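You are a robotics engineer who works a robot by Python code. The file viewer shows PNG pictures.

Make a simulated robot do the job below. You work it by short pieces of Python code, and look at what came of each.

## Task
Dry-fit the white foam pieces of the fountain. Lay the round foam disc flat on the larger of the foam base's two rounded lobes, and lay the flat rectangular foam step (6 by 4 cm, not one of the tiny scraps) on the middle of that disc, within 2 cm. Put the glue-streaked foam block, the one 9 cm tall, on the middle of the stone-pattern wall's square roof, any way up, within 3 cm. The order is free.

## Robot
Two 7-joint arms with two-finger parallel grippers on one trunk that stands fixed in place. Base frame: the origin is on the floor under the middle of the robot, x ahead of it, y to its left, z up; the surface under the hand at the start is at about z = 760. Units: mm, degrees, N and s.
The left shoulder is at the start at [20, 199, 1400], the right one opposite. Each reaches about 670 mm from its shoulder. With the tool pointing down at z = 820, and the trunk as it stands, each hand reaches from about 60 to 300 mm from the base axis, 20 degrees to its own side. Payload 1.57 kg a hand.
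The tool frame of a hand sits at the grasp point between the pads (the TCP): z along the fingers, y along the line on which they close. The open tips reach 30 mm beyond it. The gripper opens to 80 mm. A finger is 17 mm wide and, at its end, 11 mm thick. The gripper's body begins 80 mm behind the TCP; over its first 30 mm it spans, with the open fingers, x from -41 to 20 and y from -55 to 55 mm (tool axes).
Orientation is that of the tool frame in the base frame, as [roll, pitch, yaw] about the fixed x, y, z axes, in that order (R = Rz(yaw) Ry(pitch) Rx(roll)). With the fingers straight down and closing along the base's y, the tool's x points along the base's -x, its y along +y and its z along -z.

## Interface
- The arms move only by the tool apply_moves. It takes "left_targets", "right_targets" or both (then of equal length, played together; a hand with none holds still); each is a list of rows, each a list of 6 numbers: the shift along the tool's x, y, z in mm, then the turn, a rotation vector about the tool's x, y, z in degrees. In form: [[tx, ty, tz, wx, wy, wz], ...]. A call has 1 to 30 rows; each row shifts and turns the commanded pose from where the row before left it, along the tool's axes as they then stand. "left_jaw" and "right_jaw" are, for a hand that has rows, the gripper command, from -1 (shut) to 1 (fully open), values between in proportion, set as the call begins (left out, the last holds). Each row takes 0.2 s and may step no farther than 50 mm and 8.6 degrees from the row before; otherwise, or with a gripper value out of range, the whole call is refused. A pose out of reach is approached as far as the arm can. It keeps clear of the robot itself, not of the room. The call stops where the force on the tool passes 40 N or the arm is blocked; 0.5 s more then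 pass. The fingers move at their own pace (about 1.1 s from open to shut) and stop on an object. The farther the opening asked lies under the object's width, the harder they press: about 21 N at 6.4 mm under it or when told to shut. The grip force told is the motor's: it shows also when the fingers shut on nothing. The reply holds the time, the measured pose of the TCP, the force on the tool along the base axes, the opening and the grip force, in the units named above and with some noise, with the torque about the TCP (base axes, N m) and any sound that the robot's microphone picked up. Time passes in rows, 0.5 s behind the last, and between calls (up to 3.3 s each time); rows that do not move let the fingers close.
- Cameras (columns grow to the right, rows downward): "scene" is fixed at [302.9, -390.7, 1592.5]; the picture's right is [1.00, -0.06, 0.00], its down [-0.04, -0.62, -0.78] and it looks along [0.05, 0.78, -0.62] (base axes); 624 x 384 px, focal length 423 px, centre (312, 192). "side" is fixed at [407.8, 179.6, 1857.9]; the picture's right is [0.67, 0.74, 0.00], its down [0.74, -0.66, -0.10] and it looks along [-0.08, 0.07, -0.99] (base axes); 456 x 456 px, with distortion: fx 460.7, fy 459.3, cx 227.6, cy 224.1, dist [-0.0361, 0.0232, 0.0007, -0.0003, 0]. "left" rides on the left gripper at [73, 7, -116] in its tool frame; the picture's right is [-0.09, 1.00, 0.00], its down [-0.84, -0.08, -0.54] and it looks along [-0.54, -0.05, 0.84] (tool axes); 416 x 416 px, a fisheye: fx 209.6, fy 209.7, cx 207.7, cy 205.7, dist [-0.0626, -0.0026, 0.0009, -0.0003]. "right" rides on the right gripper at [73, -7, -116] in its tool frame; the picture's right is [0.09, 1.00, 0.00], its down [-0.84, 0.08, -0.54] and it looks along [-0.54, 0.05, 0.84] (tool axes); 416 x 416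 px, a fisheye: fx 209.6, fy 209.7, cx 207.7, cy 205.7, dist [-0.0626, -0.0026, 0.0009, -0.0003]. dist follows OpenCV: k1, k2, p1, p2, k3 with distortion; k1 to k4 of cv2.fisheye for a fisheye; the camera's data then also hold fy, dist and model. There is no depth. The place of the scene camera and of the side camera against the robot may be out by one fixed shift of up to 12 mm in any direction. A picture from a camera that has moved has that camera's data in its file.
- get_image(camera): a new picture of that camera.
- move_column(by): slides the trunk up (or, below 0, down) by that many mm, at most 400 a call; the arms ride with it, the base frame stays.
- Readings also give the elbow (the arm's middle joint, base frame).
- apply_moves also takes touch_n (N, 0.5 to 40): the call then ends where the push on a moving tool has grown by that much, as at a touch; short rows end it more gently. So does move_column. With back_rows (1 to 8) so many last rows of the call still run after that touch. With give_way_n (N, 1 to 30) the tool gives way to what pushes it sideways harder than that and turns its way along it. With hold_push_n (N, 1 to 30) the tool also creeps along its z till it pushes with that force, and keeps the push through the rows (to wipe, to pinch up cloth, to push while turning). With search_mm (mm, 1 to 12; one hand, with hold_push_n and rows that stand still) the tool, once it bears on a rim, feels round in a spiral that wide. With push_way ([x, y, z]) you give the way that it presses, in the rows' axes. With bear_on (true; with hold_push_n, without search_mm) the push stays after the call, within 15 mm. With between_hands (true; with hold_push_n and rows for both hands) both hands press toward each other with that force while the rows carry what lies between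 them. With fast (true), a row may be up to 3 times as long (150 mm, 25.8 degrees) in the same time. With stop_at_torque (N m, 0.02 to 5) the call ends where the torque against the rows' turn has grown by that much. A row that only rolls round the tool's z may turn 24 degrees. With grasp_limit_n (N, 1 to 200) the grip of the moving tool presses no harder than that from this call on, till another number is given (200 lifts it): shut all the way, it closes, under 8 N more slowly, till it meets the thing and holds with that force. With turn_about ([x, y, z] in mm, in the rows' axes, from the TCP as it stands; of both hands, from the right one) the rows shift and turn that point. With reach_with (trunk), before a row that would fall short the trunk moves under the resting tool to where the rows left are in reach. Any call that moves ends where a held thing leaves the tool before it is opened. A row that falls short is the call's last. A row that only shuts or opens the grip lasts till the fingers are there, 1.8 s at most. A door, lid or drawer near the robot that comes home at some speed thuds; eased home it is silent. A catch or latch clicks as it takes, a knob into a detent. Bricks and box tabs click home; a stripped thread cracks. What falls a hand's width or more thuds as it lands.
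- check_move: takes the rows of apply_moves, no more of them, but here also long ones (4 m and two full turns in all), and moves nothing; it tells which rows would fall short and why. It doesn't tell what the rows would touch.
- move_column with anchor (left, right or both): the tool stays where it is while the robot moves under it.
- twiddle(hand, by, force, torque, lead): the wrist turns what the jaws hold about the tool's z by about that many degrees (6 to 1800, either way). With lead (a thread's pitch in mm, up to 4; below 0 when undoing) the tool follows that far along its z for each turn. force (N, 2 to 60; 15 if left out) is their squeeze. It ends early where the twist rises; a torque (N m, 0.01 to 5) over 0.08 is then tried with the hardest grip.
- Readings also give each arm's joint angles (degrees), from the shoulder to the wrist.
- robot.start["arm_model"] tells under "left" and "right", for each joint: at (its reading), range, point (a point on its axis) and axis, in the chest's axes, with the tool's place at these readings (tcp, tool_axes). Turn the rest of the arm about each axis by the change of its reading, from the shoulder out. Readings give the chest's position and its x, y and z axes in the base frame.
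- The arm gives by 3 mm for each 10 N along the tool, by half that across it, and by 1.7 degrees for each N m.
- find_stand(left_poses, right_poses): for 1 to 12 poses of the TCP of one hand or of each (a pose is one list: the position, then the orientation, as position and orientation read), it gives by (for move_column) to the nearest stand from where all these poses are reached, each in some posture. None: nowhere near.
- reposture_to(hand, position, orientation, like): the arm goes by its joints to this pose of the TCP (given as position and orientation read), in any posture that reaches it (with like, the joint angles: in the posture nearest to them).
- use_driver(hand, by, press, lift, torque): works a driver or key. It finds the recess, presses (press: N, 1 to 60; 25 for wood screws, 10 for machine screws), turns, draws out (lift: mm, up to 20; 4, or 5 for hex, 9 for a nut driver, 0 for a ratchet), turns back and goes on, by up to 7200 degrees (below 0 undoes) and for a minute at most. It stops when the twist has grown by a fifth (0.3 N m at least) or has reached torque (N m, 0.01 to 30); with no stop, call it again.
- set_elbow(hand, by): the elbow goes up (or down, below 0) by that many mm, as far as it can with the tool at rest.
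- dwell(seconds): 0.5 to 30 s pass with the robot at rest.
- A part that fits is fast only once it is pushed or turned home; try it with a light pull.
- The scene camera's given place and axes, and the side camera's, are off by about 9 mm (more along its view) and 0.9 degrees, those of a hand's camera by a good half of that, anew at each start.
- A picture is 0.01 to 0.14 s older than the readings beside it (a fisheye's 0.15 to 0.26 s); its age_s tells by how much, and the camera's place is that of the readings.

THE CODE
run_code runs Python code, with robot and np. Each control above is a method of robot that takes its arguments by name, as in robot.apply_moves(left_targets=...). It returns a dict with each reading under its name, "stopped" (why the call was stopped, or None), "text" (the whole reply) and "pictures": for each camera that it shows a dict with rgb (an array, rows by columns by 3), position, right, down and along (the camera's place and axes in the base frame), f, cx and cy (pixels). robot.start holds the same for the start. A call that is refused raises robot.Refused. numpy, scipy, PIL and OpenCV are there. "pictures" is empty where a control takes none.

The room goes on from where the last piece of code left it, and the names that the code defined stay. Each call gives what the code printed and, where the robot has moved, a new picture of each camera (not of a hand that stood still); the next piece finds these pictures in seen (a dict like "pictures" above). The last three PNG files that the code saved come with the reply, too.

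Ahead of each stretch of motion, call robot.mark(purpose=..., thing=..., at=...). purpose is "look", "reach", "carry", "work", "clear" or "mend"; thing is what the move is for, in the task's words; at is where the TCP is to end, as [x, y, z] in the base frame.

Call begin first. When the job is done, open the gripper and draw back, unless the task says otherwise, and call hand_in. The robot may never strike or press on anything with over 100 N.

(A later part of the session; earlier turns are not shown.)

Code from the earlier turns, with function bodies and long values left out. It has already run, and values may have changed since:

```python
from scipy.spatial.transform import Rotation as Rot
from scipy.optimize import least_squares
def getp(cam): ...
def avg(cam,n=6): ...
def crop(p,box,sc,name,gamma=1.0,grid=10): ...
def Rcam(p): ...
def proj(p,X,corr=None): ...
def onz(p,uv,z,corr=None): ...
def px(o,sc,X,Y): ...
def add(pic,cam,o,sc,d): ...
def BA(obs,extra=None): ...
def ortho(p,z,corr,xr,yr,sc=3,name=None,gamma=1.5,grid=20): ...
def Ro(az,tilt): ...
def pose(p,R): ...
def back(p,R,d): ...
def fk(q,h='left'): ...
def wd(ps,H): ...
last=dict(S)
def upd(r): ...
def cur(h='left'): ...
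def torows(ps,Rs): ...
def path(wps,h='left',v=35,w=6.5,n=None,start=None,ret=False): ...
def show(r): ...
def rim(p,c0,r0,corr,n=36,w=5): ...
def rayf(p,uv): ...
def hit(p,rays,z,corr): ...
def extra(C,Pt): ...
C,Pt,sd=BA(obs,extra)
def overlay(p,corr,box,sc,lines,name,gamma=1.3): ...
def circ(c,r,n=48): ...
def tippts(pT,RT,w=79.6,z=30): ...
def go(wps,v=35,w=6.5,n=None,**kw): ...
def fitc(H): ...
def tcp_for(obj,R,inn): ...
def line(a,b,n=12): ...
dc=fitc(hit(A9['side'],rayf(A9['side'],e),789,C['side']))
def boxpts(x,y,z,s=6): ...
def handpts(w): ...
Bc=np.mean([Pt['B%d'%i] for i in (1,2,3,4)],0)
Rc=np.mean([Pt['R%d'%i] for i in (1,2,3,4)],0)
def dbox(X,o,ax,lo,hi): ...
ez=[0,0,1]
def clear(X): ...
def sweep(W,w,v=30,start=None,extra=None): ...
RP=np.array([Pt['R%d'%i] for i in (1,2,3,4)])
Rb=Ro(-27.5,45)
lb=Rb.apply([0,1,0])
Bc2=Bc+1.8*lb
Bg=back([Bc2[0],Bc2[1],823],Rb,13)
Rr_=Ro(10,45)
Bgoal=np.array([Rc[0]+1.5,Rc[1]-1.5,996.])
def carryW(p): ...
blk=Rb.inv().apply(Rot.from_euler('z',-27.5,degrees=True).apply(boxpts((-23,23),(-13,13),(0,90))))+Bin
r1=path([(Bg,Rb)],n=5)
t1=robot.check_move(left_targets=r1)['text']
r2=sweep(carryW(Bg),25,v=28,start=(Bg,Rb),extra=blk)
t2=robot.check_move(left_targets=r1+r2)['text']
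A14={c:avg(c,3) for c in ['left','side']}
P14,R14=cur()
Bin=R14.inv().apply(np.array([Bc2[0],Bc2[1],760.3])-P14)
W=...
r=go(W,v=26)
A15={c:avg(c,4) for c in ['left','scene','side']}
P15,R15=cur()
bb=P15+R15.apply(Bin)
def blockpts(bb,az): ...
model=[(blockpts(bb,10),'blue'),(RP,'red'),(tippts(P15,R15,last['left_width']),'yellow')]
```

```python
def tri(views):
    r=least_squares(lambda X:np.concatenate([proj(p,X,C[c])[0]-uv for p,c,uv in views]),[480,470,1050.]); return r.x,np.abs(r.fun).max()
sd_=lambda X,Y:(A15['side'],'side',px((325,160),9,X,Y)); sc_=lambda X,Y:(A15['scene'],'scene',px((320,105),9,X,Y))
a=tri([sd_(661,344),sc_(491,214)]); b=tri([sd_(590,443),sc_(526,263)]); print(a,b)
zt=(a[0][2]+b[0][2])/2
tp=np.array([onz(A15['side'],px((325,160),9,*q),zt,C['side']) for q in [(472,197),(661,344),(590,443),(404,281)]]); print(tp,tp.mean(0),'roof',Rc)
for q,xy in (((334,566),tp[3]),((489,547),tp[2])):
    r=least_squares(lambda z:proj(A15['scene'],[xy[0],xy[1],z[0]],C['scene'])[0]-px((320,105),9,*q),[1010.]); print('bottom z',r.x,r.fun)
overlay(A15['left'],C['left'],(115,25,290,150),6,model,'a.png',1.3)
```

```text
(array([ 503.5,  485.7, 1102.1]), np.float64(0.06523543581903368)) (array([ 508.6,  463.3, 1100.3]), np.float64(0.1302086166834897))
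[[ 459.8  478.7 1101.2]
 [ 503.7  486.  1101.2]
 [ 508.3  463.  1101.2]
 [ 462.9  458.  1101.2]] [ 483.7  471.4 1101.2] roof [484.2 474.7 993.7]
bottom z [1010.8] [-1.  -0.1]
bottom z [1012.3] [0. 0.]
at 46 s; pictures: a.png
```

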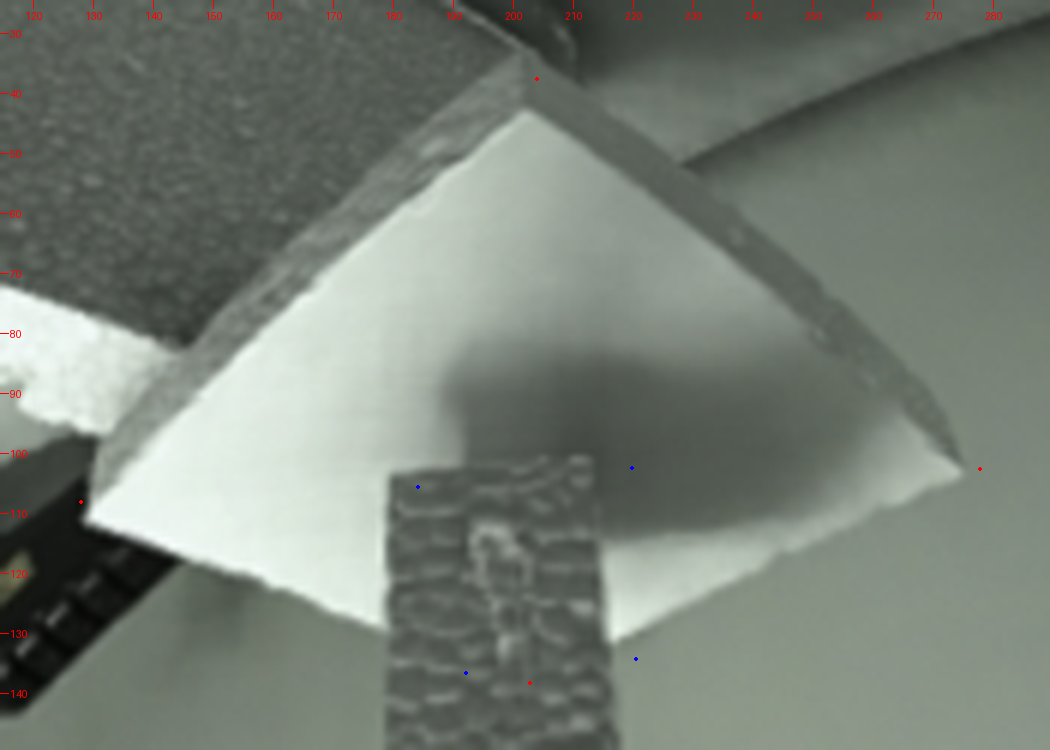

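```python
dz=[2,4,4,2.5,1.3]+[0.8]*10
ps=[P15]
for i,d in enumerate(dz): ps.append(ps[-1]+[0.15 if i<3 else 0,0.6 if i<3 else 0,-d])
rows=torows(np.array(ps),[R15]*len(ps))
r=upd(robot.apply_moves(left_targets=rows,touch_n=1.0)); show(r)
A16={c:avg(c,4) for c in ['left','scene','side']}
P16,R16=cur(); print('went down',P15[2]-P16[2])
overlay(A16['left'],C['left'],(115,25,290,250),4,[(RP,'red')],'a.png',1.3)
overlay(A16['scene'],C['scene'],(320,105,405,200),9,[(RP,'red')],'b.png',1.5)
```

```text
stopped: stopped in row 13 (left hand): the force on the tool changed by as much as was asked; the commanded pose now lies on the row's line, as far along as the tool got
  clock 48.9
  left_position [477.2, 473.3, 1067.3]
  left_orientation [179.9, 45.2, -170.4]
  left_wrist_force [-0.2, -0.3, 0.5]
  left_width 24.5
  left_gripper_force 7.6
  left_joint angles [80.3, 54.3, -23.4, 61.6, 50.1, -89.4, -3.7]
  left_elbow [171.3, 384.5, 1074.0]
  right_position [318.3, -108.7, 904.2]
  chest position [-0.4, 0.2, 1074.7]
went down 19.100000000000136
at 49 s; pictures: scene, left, side, a.png, b.png
```

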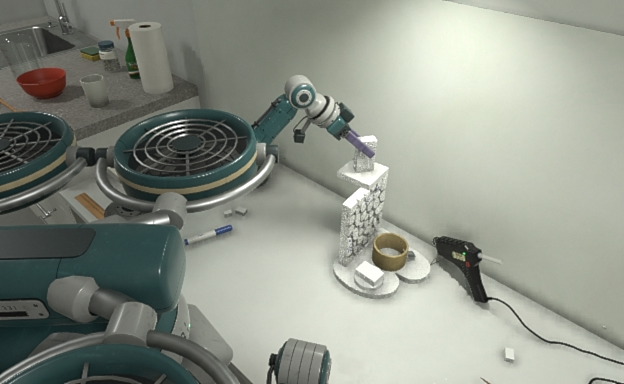

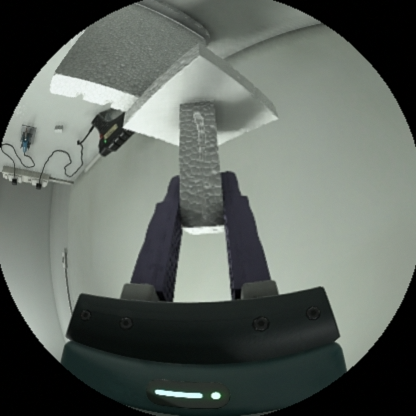

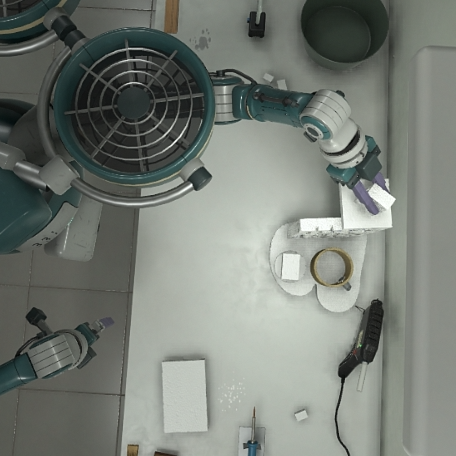

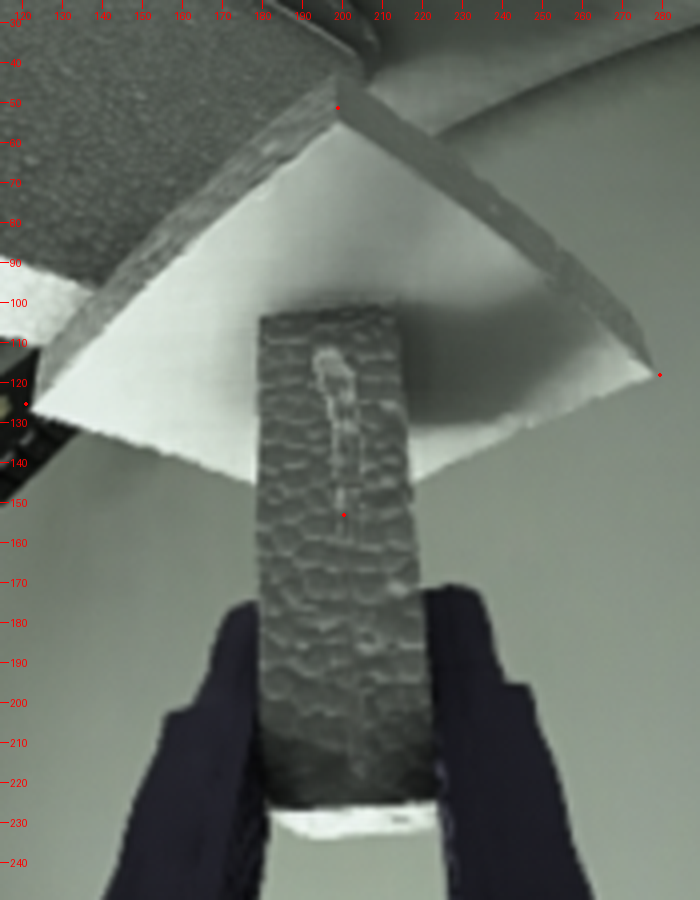

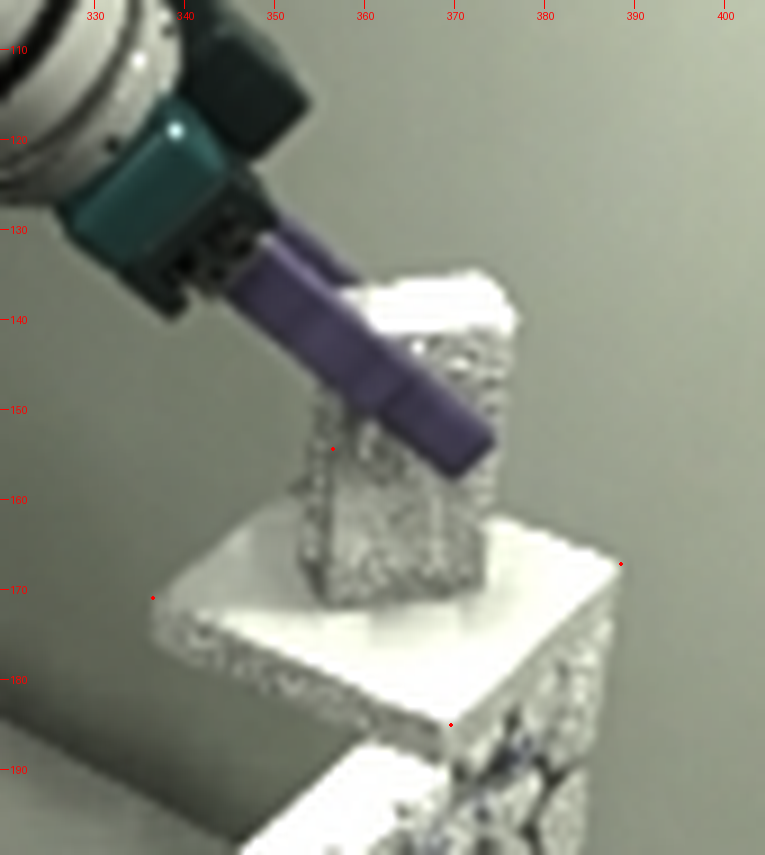

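```python
mid=back(P16,R16,60); end=mid+[-55,10,25]
W=[(mid,R16),(end,R16)]
t=robot.check_move(left_targets=path(W,v=24))['text']; print(t)
if 'every row' in t:
    robot.mark(purpose='clear',thing='glue-streaked foam block',at=[float(v) for v in end])
    r=upd(robot.apply_moves(left_targets=[[0]*6],left_jaw=1)); print(r['left_width'],r['stopped'])
    if r['left_width']>60: go(W,v=24)
A17={c:avg(c,5) for c in ['left','scene','side']}
model=[(RP,'red'),(np.array([Rc,Rc+[0,0,89]]),'blue'),(circ([dc[0],dc[1],789],36.7),'blue'),(np.array([[dc[0],dc[1],807]]),'red'),(circ([555,375,777],44),'red')]
overlay(A17['scene'],C['scene'],(310,120,440,305),5,model,'a.png',1.8)
overlay(A17['side'],C['side'],(260,165,410,320),6,model,'b.png',2.2)
```

```text
left hand would fall short: row 5, 6 (row 5: the arm would meet the robot's body; short by 18.0 mm and 0.0 degrees; the last pose is in reach with the trunk moved by 50.0 mm; with reach_with the robot looks for a place from which the rows are in reach)
at 49 s; pictures: scene, side, a.png, b.png
```

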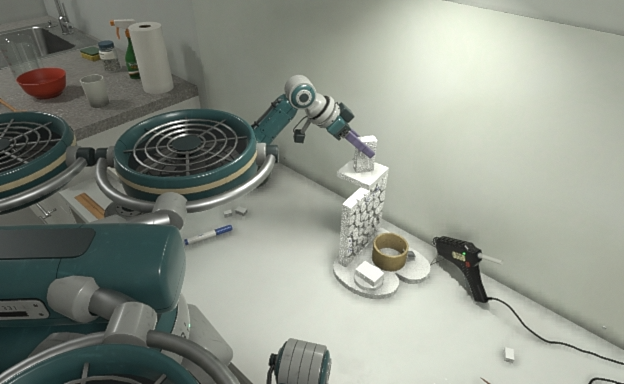

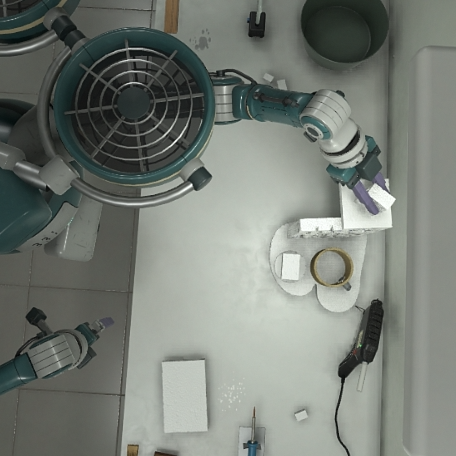

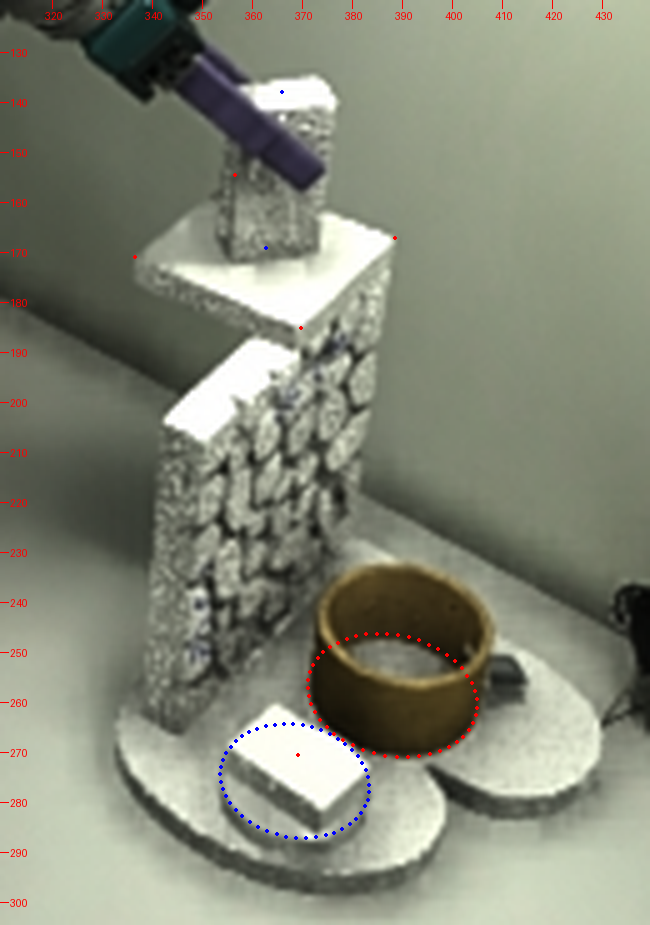

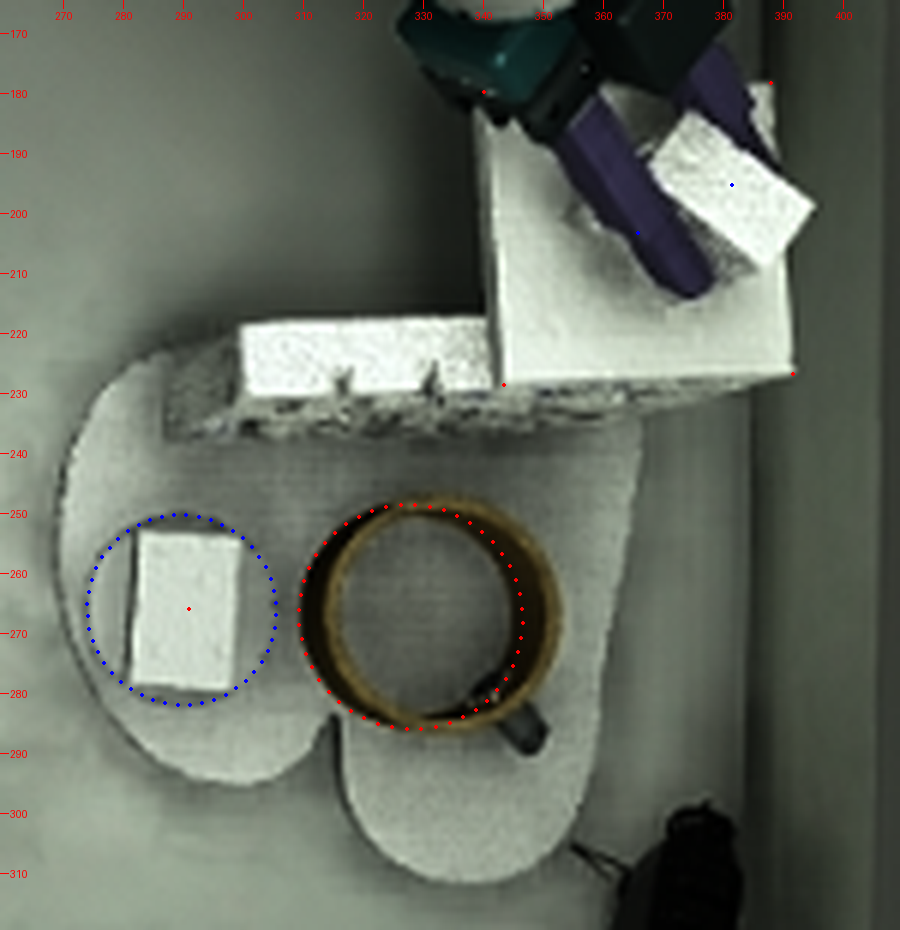

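```python
opts={'a':[(back(P16,R16,55),R16),(back(P16,R16,55)+[-45,40,0],Ro(0,45))],
      'b':[(back(P16,R16,55),R16),(back(P16,R16,55)+[-55,60,0],Ro(5,45))],
      'c':[(back(P16,R16,75),R16)],
      'd':[(back(P16,R16,100),R16)],
      'e':[(P16+[-55,-9,22],R16),(P16+[-105,45,28],Ro(0,45))]}
for k,W in opts.items(): print(k,robot.check_move(left_targets=path(W,v=22))['text'])
```

```text
a every row is in reach
b every row is in reach
c left hand would fall short: row 5, 6 (row 5: the arm would meet the robot's body; short by 6.0 mm and 0.0 degrees; the last pose is in reach with the trunk moved by 50.0 mm; with reach_with the robot looks for a place from which the rows are in reach)
d left hand would fall short: row 5, 6, 7 (row 5: the arm would meet the robot's body; short by 18.0 mm and 0.0 degrees; the last pose is in reach with the trunk moved by 50.0 mm; with reach_with the robot looks for a place from which the rows are in reach)
e every row is in reach
at 49 s; pictures: scene, side
```

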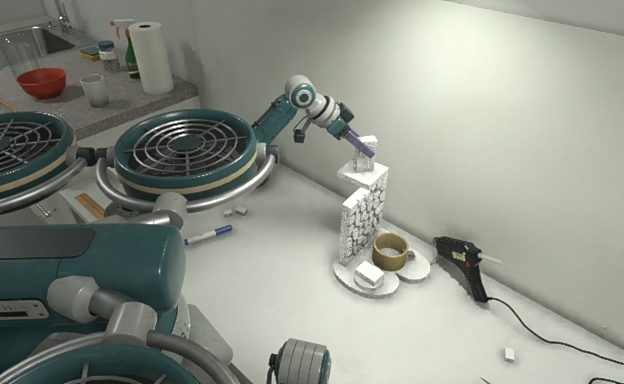

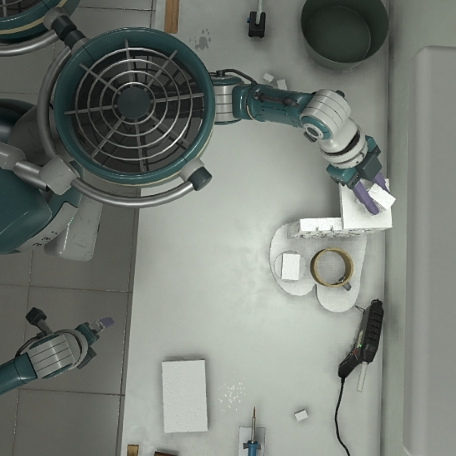

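```python
W=opts['e']; rows,P_,R_=path(W,v=22,ret=True); H=handpts(80); bb=P16+R16.apply(Bin)
u=np.array([np.cos(np.radians(10)),np.sin(np.radians(10)),0])
cl=[dbox(p+R.apply(H),bb,[u,[-u[1],u[0],0],ez],[-23,-13,0],[23,13,90]) for p,R in zip(P_,R_)]; print(np.array(cl))
if min(cl)>15:
    robot.mark(purpose='clear',thing='glue-streaked foam block',at=[float(v) for v in W[-1][0]])
    r=upd(robot.apply_moves(left_targets=[[0]*6],left_jaw=1)); print(r['left_width'],r['stopped'])
    if r['left_width']>70: go(W,v=22)
A18={c:avg(c,5) for c in ['left','scene','side']}
overlay(A18['scene'],C['scene'],(310,120,440,305),5,model,'a.png',1.8)
overlay(A18['side'],C['side'],(260,165,410,320),6,model,'b.png',2.2)
```

```text
[26.8 25.4 24.  24.9 29.5 35.2 41.7 51.4 58.3 61.5]
79.1 None
stopped: None
  clock 52.3
  left_position [371.4, 518.8, 1096.3]
  left_orientation [179.9, 45.1, 179.9]
  left_wrist_force [0.4, -0.3, 0.3]
  left_width 79.1
  left_gripper_force 0.2
  left_joint angles [76.3, 71.3, -12.1, 65.9, 66.9, -101.2, -19.6]
  left_elbow [104.7, 422.9, 1081.5]
  right_position [318.2, -108.8, 904.2]
  chest position [-0.4, 0.2, 1074.7]
  aim [ 372.2  518.3 1095.3] 9 rows
at 52 s; pictures: scene, left, side, a.png, b.png
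```

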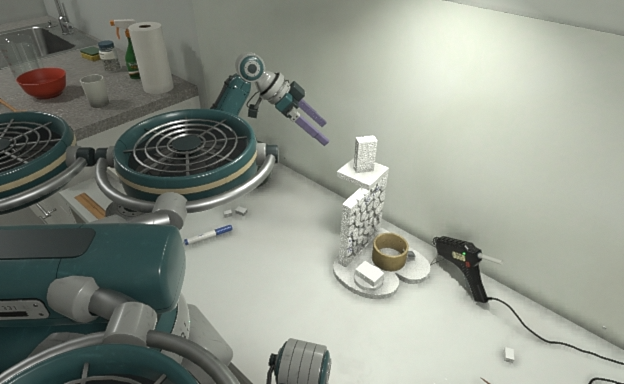

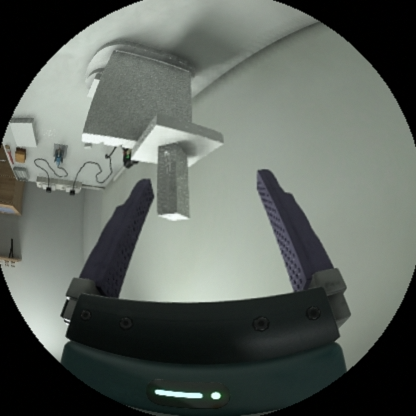

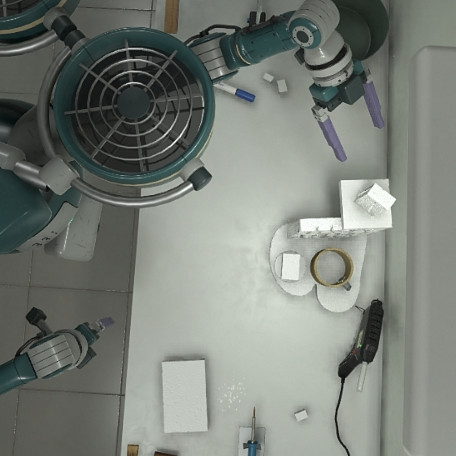

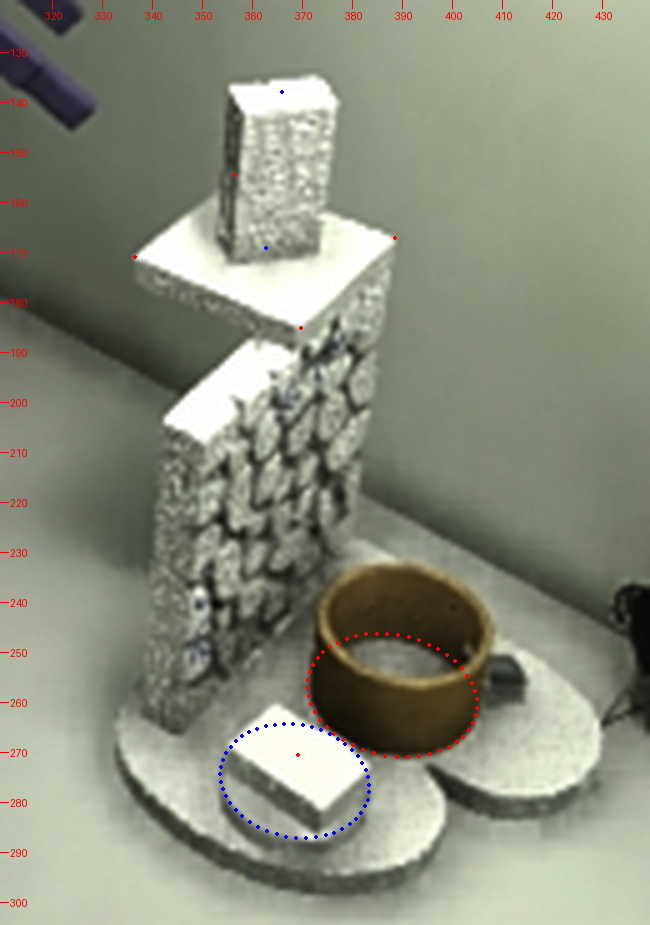

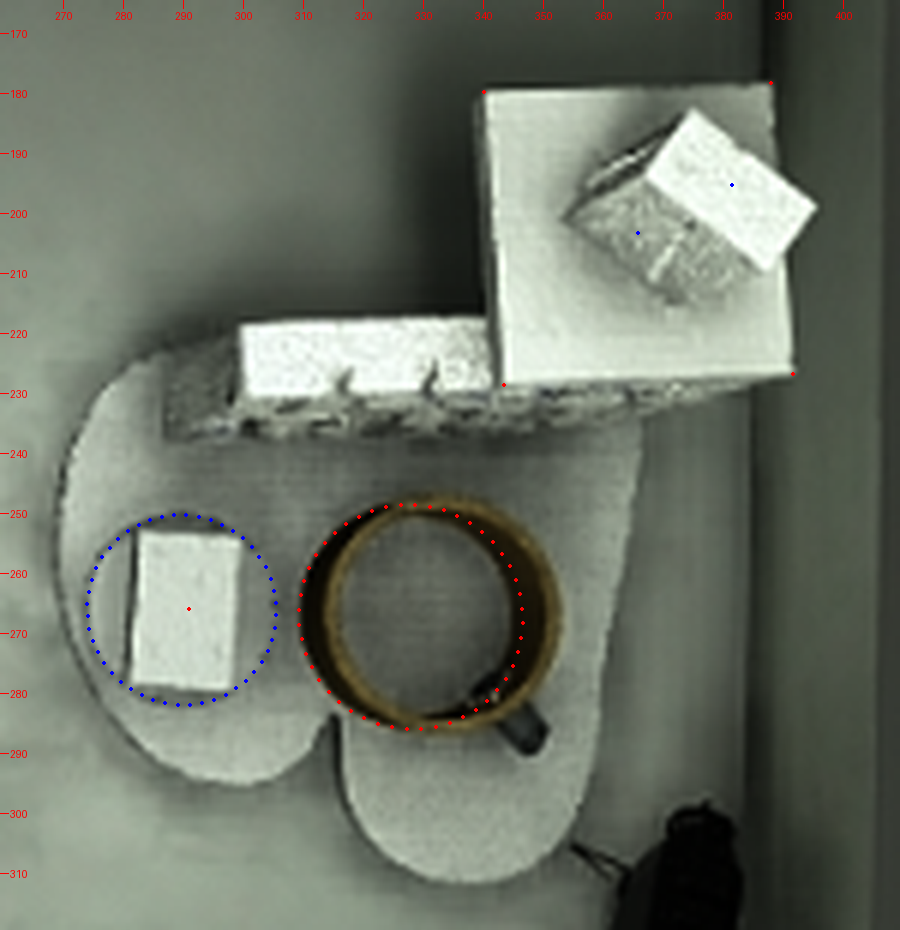

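Request:
hand_in()

```text
Handed in.
```

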